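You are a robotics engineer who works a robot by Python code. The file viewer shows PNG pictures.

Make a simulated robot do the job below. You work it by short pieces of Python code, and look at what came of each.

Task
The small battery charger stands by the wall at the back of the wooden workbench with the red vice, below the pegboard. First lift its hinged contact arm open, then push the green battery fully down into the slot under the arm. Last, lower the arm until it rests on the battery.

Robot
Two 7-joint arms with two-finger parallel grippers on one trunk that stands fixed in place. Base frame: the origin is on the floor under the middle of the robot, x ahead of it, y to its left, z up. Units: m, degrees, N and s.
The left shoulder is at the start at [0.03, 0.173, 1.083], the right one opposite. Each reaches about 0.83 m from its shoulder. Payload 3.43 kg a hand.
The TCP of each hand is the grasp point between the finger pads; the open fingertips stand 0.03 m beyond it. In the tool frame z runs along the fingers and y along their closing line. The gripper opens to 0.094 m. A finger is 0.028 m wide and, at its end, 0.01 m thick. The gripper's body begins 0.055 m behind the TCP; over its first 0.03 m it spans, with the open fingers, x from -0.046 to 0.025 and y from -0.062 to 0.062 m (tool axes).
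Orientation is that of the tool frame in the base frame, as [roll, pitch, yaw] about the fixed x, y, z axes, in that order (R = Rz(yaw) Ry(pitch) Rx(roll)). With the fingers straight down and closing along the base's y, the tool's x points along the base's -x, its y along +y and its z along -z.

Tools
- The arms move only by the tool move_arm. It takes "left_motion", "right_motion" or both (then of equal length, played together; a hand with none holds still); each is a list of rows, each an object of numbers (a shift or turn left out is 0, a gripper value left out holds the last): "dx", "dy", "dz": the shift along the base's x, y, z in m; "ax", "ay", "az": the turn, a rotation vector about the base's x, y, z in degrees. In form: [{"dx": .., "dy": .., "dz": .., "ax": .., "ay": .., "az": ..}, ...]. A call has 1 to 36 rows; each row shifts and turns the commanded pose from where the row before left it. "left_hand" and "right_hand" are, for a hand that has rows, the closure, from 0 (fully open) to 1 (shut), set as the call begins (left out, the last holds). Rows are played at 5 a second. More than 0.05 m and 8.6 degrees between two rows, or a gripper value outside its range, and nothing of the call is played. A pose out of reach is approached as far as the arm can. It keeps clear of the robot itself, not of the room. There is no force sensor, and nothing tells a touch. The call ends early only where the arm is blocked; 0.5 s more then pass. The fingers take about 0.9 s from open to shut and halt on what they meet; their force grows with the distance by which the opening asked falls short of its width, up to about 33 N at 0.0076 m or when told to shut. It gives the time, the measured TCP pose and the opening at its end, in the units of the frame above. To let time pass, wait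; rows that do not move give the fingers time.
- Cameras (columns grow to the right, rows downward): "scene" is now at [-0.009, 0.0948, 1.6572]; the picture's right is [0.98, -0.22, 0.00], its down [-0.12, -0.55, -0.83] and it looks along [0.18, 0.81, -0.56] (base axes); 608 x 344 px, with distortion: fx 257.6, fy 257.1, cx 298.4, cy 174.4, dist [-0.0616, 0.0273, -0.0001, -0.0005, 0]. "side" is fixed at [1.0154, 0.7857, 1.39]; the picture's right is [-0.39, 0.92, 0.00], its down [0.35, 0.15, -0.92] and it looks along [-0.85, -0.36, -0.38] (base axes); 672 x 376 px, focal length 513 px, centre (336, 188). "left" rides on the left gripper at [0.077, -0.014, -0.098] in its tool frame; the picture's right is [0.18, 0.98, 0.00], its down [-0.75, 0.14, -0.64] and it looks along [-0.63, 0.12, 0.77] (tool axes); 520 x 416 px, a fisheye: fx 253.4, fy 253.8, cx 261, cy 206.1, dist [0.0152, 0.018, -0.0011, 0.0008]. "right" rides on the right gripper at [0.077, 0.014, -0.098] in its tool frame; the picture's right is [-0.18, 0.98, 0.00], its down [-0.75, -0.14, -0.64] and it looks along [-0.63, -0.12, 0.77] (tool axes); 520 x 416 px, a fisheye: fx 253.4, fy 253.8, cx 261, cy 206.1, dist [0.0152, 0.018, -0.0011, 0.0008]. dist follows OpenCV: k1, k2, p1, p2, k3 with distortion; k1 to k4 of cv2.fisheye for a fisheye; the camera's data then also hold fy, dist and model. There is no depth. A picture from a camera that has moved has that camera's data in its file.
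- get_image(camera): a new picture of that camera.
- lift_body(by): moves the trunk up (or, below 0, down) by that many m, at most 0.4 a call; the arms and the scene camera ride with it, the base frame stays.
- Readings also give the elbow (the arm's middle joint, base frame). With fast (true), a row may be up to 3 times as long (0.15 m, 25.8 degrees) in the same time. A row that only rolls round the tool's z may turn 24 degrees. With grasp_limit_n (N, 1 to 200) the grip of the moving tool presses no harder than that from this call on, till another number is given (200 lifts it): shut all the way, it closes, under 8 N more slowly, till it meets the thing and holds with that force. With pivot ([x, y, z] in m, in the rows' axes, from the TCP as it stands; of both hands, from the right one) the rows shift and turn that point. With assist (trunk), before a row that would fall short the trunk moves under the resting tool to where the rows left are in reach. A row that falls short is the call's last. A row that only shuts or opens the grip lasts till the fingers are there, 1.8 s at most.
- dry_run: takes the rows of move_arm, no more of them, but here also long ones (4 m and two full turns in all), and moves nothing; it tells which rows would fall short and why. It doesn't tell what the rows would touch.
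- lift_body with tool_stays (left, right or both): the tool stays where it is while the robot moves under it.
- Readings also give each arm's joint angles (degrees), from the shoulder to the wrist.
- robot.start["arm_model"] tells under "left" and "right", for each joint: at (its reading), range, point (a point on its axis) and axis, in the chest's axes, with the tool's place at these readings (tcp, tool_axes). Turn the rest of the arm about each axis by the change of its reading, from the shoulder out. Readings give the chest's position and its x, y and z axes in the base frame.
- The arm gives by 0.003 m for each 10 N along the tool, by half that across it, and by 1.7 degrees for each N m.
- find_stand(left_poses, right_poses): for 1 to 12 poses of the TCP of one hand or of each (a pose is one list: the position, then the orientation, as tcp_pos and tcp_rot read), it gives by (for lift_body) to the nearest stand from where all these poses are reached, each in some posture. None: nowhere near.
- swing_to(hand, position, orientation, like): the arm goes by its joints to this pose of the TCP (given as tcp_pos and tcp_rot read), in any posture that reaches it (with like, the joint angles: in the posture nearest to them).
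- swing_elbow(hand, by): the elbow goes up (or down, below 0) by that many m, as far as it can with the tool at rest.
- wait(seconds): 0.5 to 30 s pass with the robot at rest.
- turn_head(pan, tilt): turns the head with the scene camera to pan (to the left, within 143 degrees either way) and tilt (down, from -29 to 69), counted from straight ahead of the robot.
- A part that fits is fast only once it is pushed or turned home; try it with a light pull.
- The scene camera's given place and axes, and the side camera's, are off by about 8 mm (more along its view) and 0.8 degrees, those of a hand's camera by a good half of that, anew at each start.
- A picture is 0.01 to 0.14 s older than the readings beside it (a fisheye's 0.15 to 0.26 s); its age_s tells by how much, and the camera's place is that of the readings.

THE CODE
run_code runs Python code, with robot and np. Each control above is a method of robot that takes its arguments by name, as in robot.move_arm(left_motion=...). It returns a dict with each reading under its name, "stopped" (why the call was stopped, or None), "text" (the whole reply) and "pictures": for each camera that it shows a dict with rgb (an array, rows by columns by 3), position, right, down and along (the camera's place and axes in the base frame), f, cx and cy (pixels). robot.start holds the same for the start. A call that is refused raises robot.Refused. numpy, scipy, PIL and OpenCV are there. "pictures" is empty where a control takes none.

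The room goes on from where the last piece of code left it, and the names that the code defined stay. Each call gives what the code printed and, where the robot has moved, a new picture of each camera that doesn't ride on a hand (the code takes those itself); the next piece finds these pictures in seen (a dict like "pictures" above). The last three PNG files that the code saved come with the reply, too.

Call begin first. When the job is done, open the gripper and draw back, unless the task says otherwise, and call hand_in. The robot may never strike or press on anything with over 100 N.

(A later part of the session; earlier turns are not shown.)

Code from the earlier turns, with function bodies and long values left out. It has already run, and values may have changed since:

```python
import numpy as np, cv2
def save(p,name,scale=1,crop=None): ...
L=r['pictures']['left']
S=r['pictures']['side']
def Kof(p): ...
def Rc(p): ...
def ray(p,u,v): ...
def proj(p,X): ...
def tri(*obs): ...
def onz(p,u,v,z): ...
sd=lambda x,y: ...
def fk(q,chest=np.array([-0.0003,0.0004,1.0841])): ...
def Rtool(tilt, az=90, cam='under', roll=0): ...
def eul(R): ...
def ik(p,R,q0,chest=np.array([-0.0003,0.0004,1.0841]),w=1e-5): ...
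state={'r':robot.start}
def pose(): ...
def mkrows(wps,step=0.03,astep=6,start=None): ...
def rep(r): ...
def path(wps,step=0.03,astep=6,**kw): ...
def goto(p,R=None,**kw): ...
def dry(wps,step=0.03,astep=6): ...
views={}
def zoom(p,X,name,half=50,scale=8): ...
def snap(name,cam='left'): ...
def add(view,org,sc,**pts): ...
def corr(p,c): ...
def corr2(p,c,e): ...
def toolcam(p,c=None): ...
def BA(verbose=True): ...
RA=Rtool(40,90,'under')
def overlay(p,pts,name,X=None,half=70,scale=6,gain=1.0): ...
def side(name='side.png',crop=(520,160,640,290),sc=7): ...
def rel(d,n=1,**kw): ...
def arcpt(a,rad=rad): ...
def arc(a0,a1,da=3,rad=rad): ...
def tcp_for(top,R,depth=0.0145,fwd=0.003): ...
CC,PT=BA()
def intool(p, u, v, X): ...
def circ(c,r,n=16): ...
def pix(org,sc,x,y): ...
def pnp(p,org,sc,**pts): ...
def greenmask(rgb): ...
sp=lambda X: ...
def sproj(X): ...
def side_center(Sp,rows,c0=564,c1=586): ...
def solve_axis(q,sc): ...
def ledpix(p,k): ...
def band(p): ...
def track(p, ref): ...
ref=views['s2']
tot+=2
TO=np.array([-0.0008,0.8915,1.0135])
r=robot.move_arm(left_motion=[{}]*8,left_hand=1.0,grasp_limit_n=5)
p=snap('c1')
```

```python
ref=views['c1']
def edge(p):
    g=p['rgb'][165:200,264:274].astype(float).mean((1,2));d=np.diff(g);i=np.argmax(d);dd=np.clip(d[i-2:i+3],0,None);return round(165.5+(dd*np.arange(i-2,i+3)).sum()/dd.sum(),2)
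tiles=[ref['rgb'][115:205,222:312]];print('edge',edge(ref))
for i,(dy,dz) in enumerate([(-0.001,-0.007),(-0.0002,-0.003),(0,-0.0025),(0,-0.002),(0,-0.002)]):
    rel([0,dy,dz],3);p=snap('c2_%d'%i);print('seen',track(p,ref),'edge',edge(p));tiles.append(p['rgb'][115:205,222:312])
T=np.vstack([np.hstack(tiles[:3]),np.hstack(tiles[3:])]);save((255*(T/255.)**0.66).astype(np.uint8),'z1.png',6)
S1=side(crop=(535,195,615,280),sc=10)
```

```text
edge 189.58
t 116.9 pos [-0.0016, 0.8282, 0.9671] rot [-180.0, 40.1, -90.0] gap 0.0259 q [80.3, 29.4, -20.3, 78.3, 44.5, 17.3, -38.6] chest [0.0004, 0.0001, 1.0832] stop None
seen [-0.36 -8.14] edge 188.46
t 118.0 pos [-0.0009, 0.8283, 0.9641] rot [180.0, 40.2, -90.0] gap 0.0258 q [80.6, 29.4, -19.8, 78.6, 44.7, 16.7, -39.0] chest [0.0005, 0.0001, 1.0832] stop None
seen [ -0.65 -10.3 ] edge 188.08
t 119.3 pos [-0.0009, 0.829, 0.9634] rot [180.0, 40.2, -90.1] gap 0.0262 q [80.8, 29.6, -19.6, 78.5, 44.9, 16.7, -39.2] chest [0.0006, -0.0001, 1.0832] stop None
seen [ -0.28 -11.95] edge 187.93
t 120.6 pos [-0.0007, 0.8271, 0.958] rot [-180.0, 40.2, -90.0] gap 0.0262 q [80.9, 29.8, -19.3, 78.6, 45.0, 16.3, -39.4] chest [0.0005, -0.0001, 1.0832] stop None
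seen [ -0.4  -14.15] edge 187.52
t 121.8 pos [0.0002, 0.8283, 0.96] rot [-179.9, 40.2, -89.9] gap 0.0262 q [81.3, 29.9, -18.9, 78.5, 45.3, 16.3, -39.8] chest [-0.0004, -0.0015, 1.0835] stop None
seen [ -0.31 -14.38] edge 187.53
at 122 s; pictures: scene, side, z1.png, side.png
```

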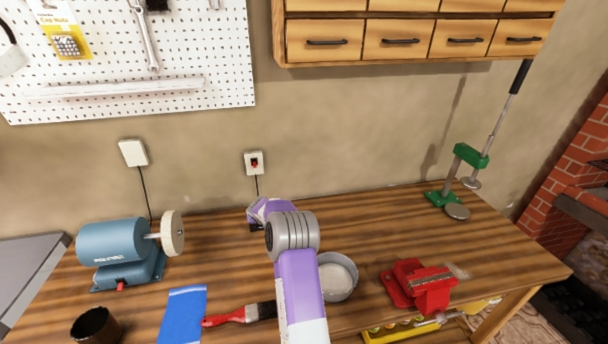

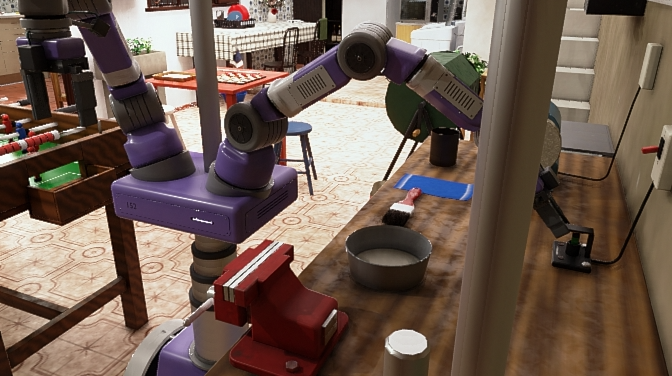

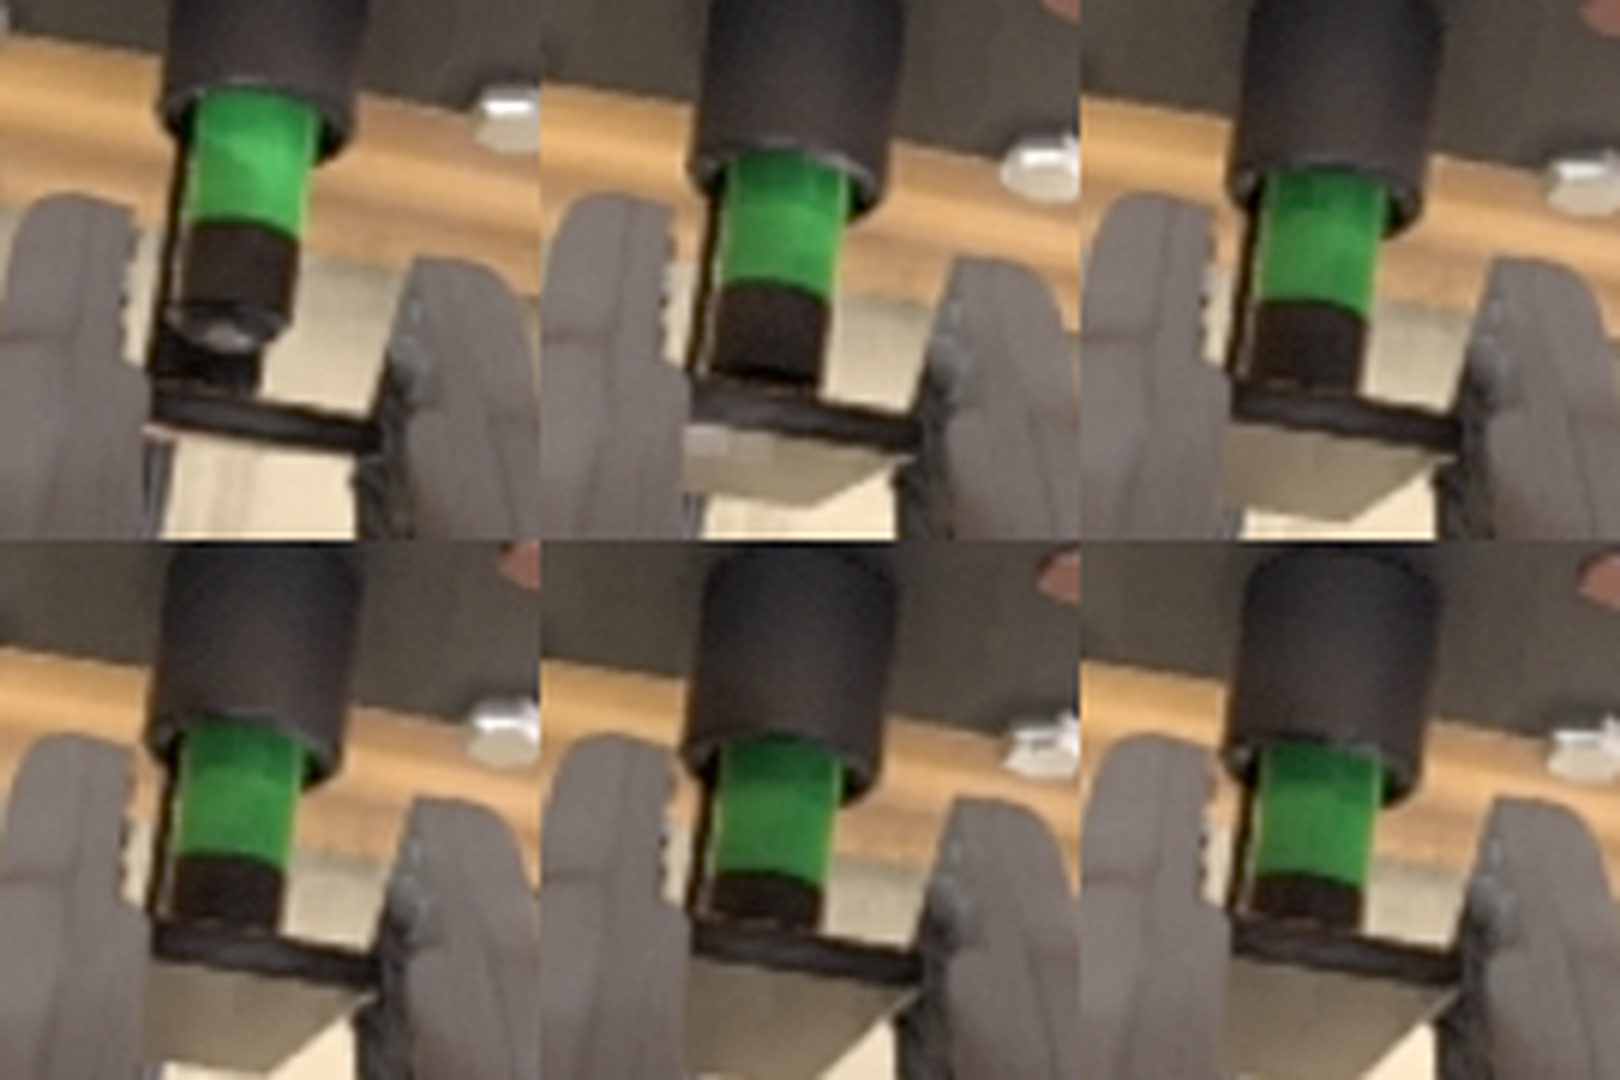

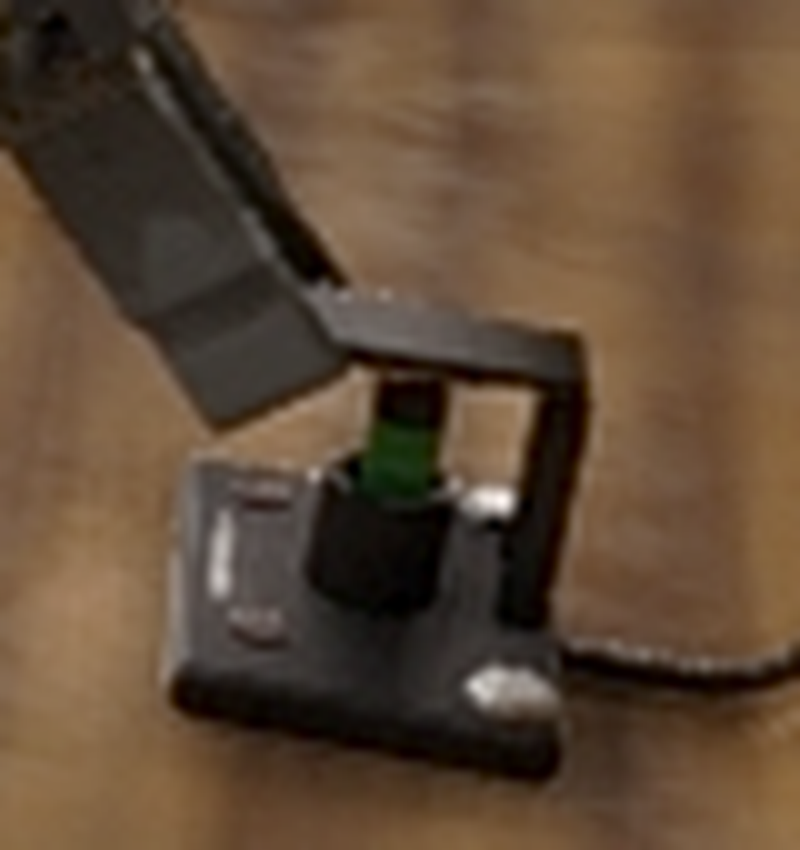

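```python
r=robot.move_arm(left_motion=[{}]*6,left_hand=0.3);state['r']=r;rep(r)
rel(-0.045*RA[:,2],5)
robot.move_arm(left_motion=[{}]*3,left_hand=0.0)
RV=Rtool(58,90,'under')
dry([([-0.035,0.79,0.995],RV),([-0.035,0.79,0.958],RV)])
path([([-0.035,0.79,0.995],RV),([-0.035,0.79,0.958],RV)],step=0.008,astep=2.5)
p=snap('e0');print(corr(p,CC)['position']);overlay(p,[],'z1.png',arcpt(0,0.028),45,11,gain=1.5);save(p,'left.png',2);S1=side(crop=(535,195,615,280),sc=10)
```

```text
t 124.3 pos [-0.0024, 0.8291, 0.9553] rot [-179.9, 40.2, -89.9] gap 0.0657 q [81.8, 30.2, -18.3, 78.5, 45.6, 15.9, -40.4] chest [-0.0001, -0.0005, 1.0819] stop None
t 125.8 pos [-0.0007, 0.8001, 0.9902] rot [-179.9, 40.2, -89.9] gap 0.0657 q [79.8, 22.1, -19.4, 87.0, 43.9, 15.3, -40.5] chest [-0.0001, -0.0004, 1.0819] stop None
every row is in reach
t 130.1 pos [-0.0365, 0.7889, 0.9579] rot [-179.9, 57.8, -89.9] gap 0.0939 q [121.3, 26.2, 29.0, 101.6, -5.3, -22.2, -8.1] chest [-0.0002, -0.0005, 1.0814] stop None
[-0.01863229  0.66068665  0.94540383]
z1.png origin (167, 122) scale 11
at 131 s; pictures: scene, side, z1.png, left.png, side.png
```

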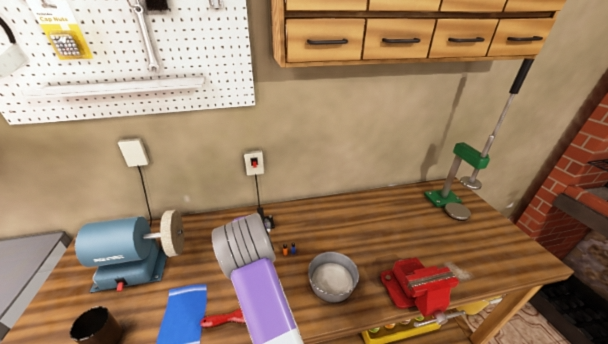

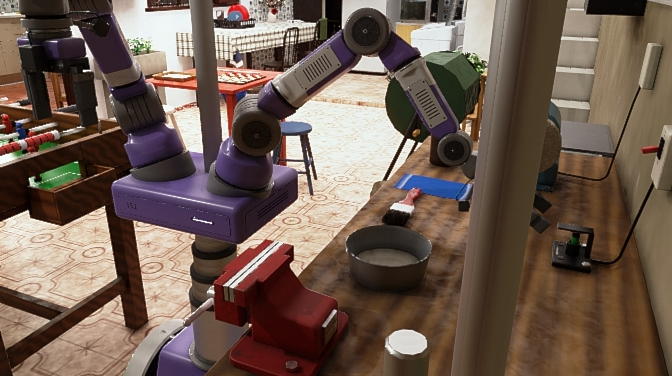

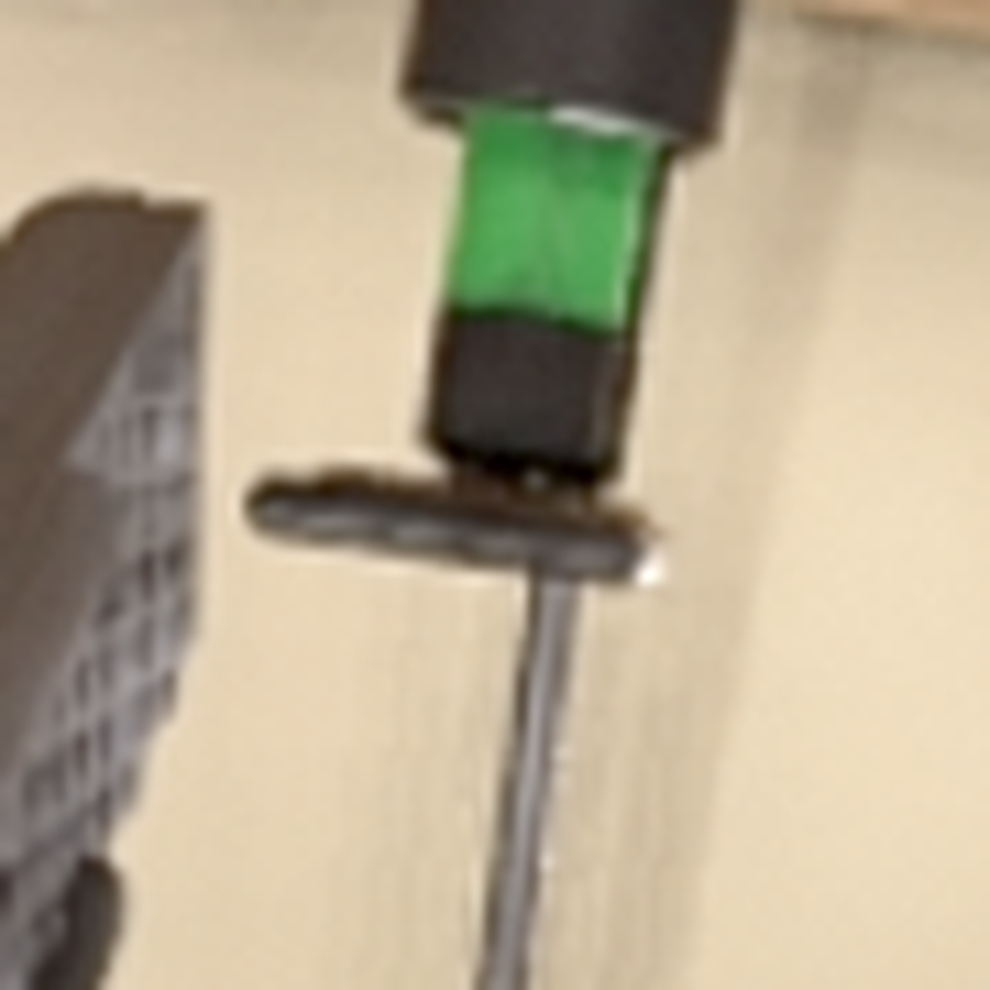

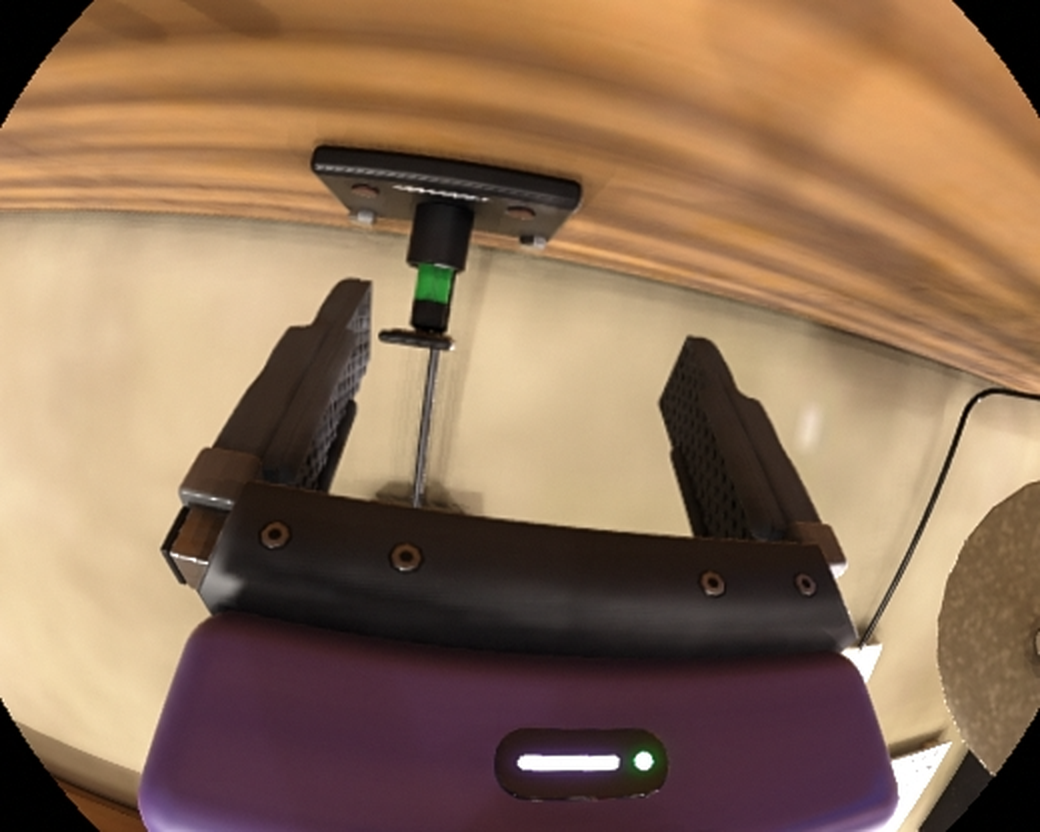

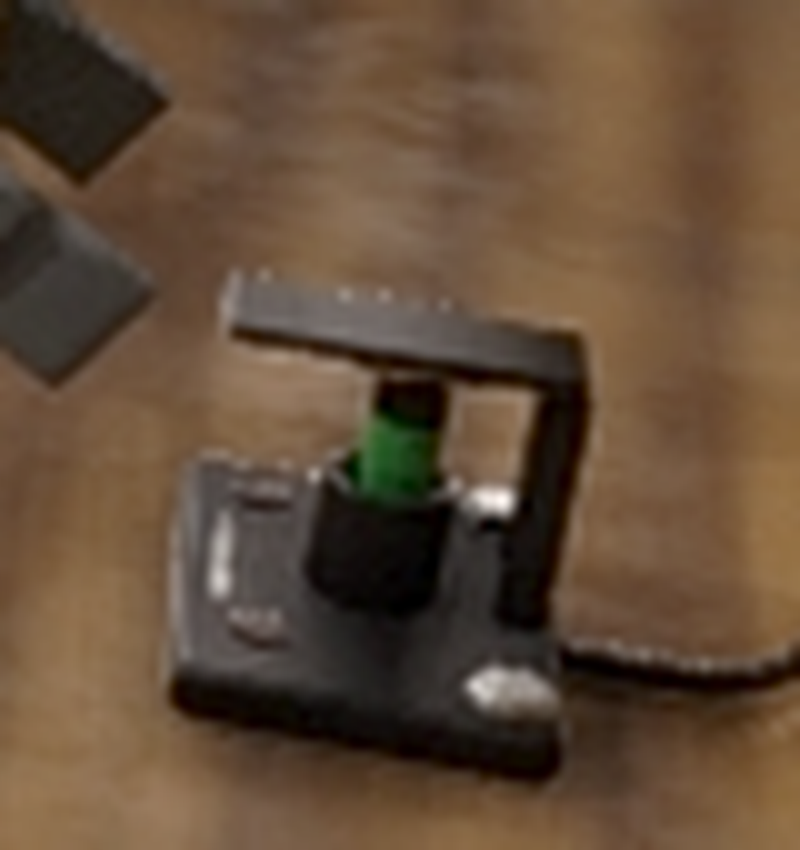

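```python
path([([-0.035,0.77,1.04],RV),([0.0,0.70,1.13],Rtool(35,90,'under',45)),([0.0389,0.5456,1.2059],L['tcp'][1])],step=0.025,astep=5)
robot.wait(seconds=2)
p=snap('end');save(np.hstack([L['rgb'],p['rgb']]),'left.png',1.6)
S1=robot.get_image(camera='side')['pictures']['side']
save(np.hstack([S['rgb'][120:345,500:672],S1['rgb'][120:345,500:672]]),'side.png',4)
```

```text
t 138.8 pos [0.0369, 0.5443, 1.206] rot [179.9, -0.1, -180.0] gap 0.0939 q [0.9, 34.2, -134.8, 88.3, -141.1, -98.7, 54.2] chest [0.0, -0.0007, 1.0823] stop None
at 141 s; pictures: scene, side, left.png, side.png
```

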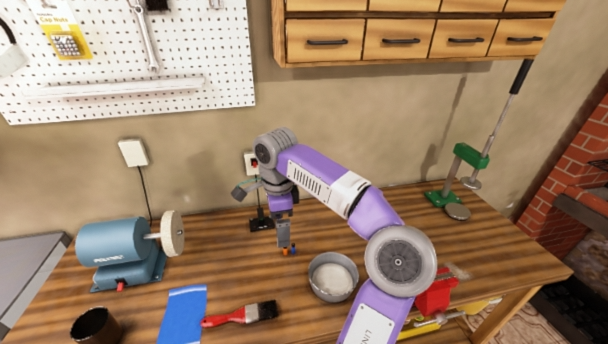

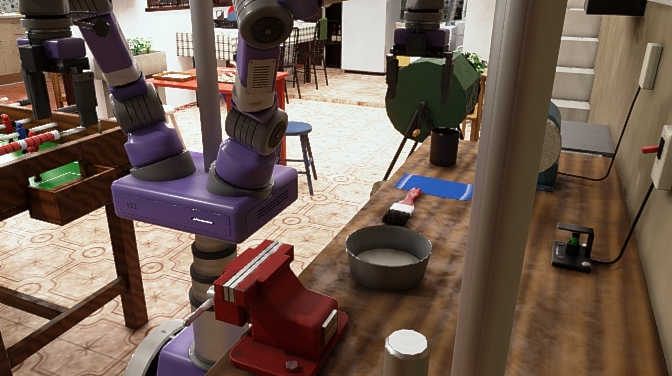

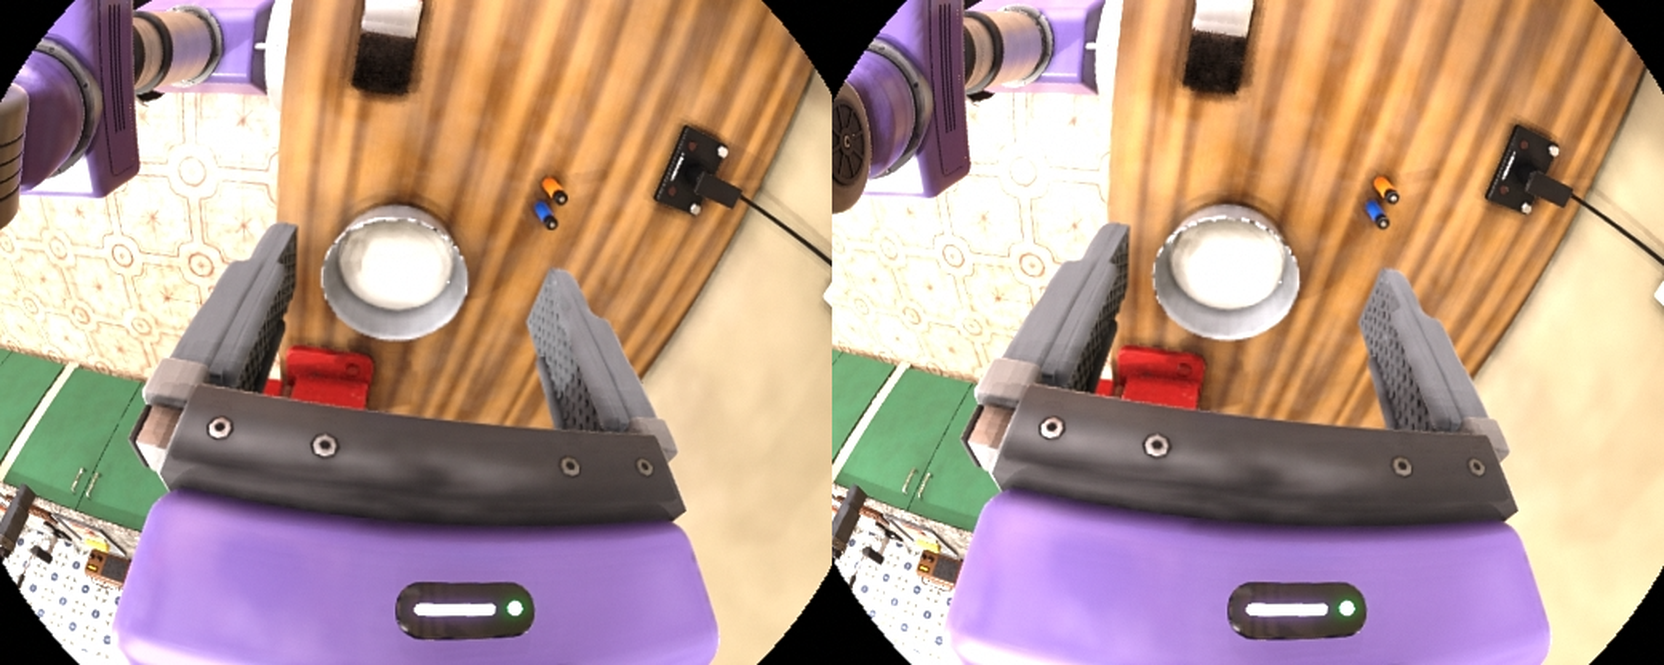

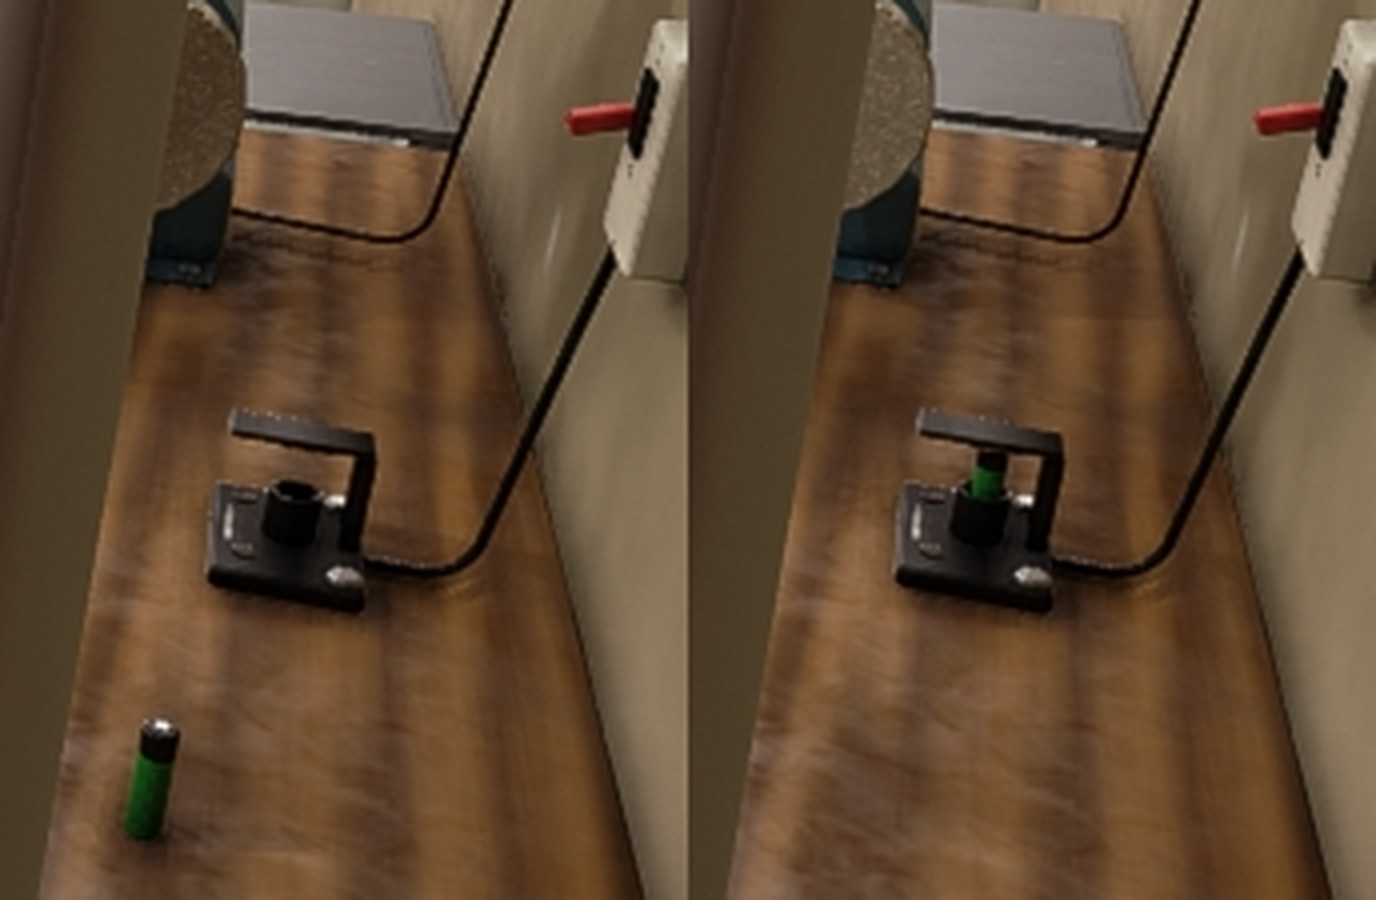

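Request:
hand_in()

```text
Handed in.
```

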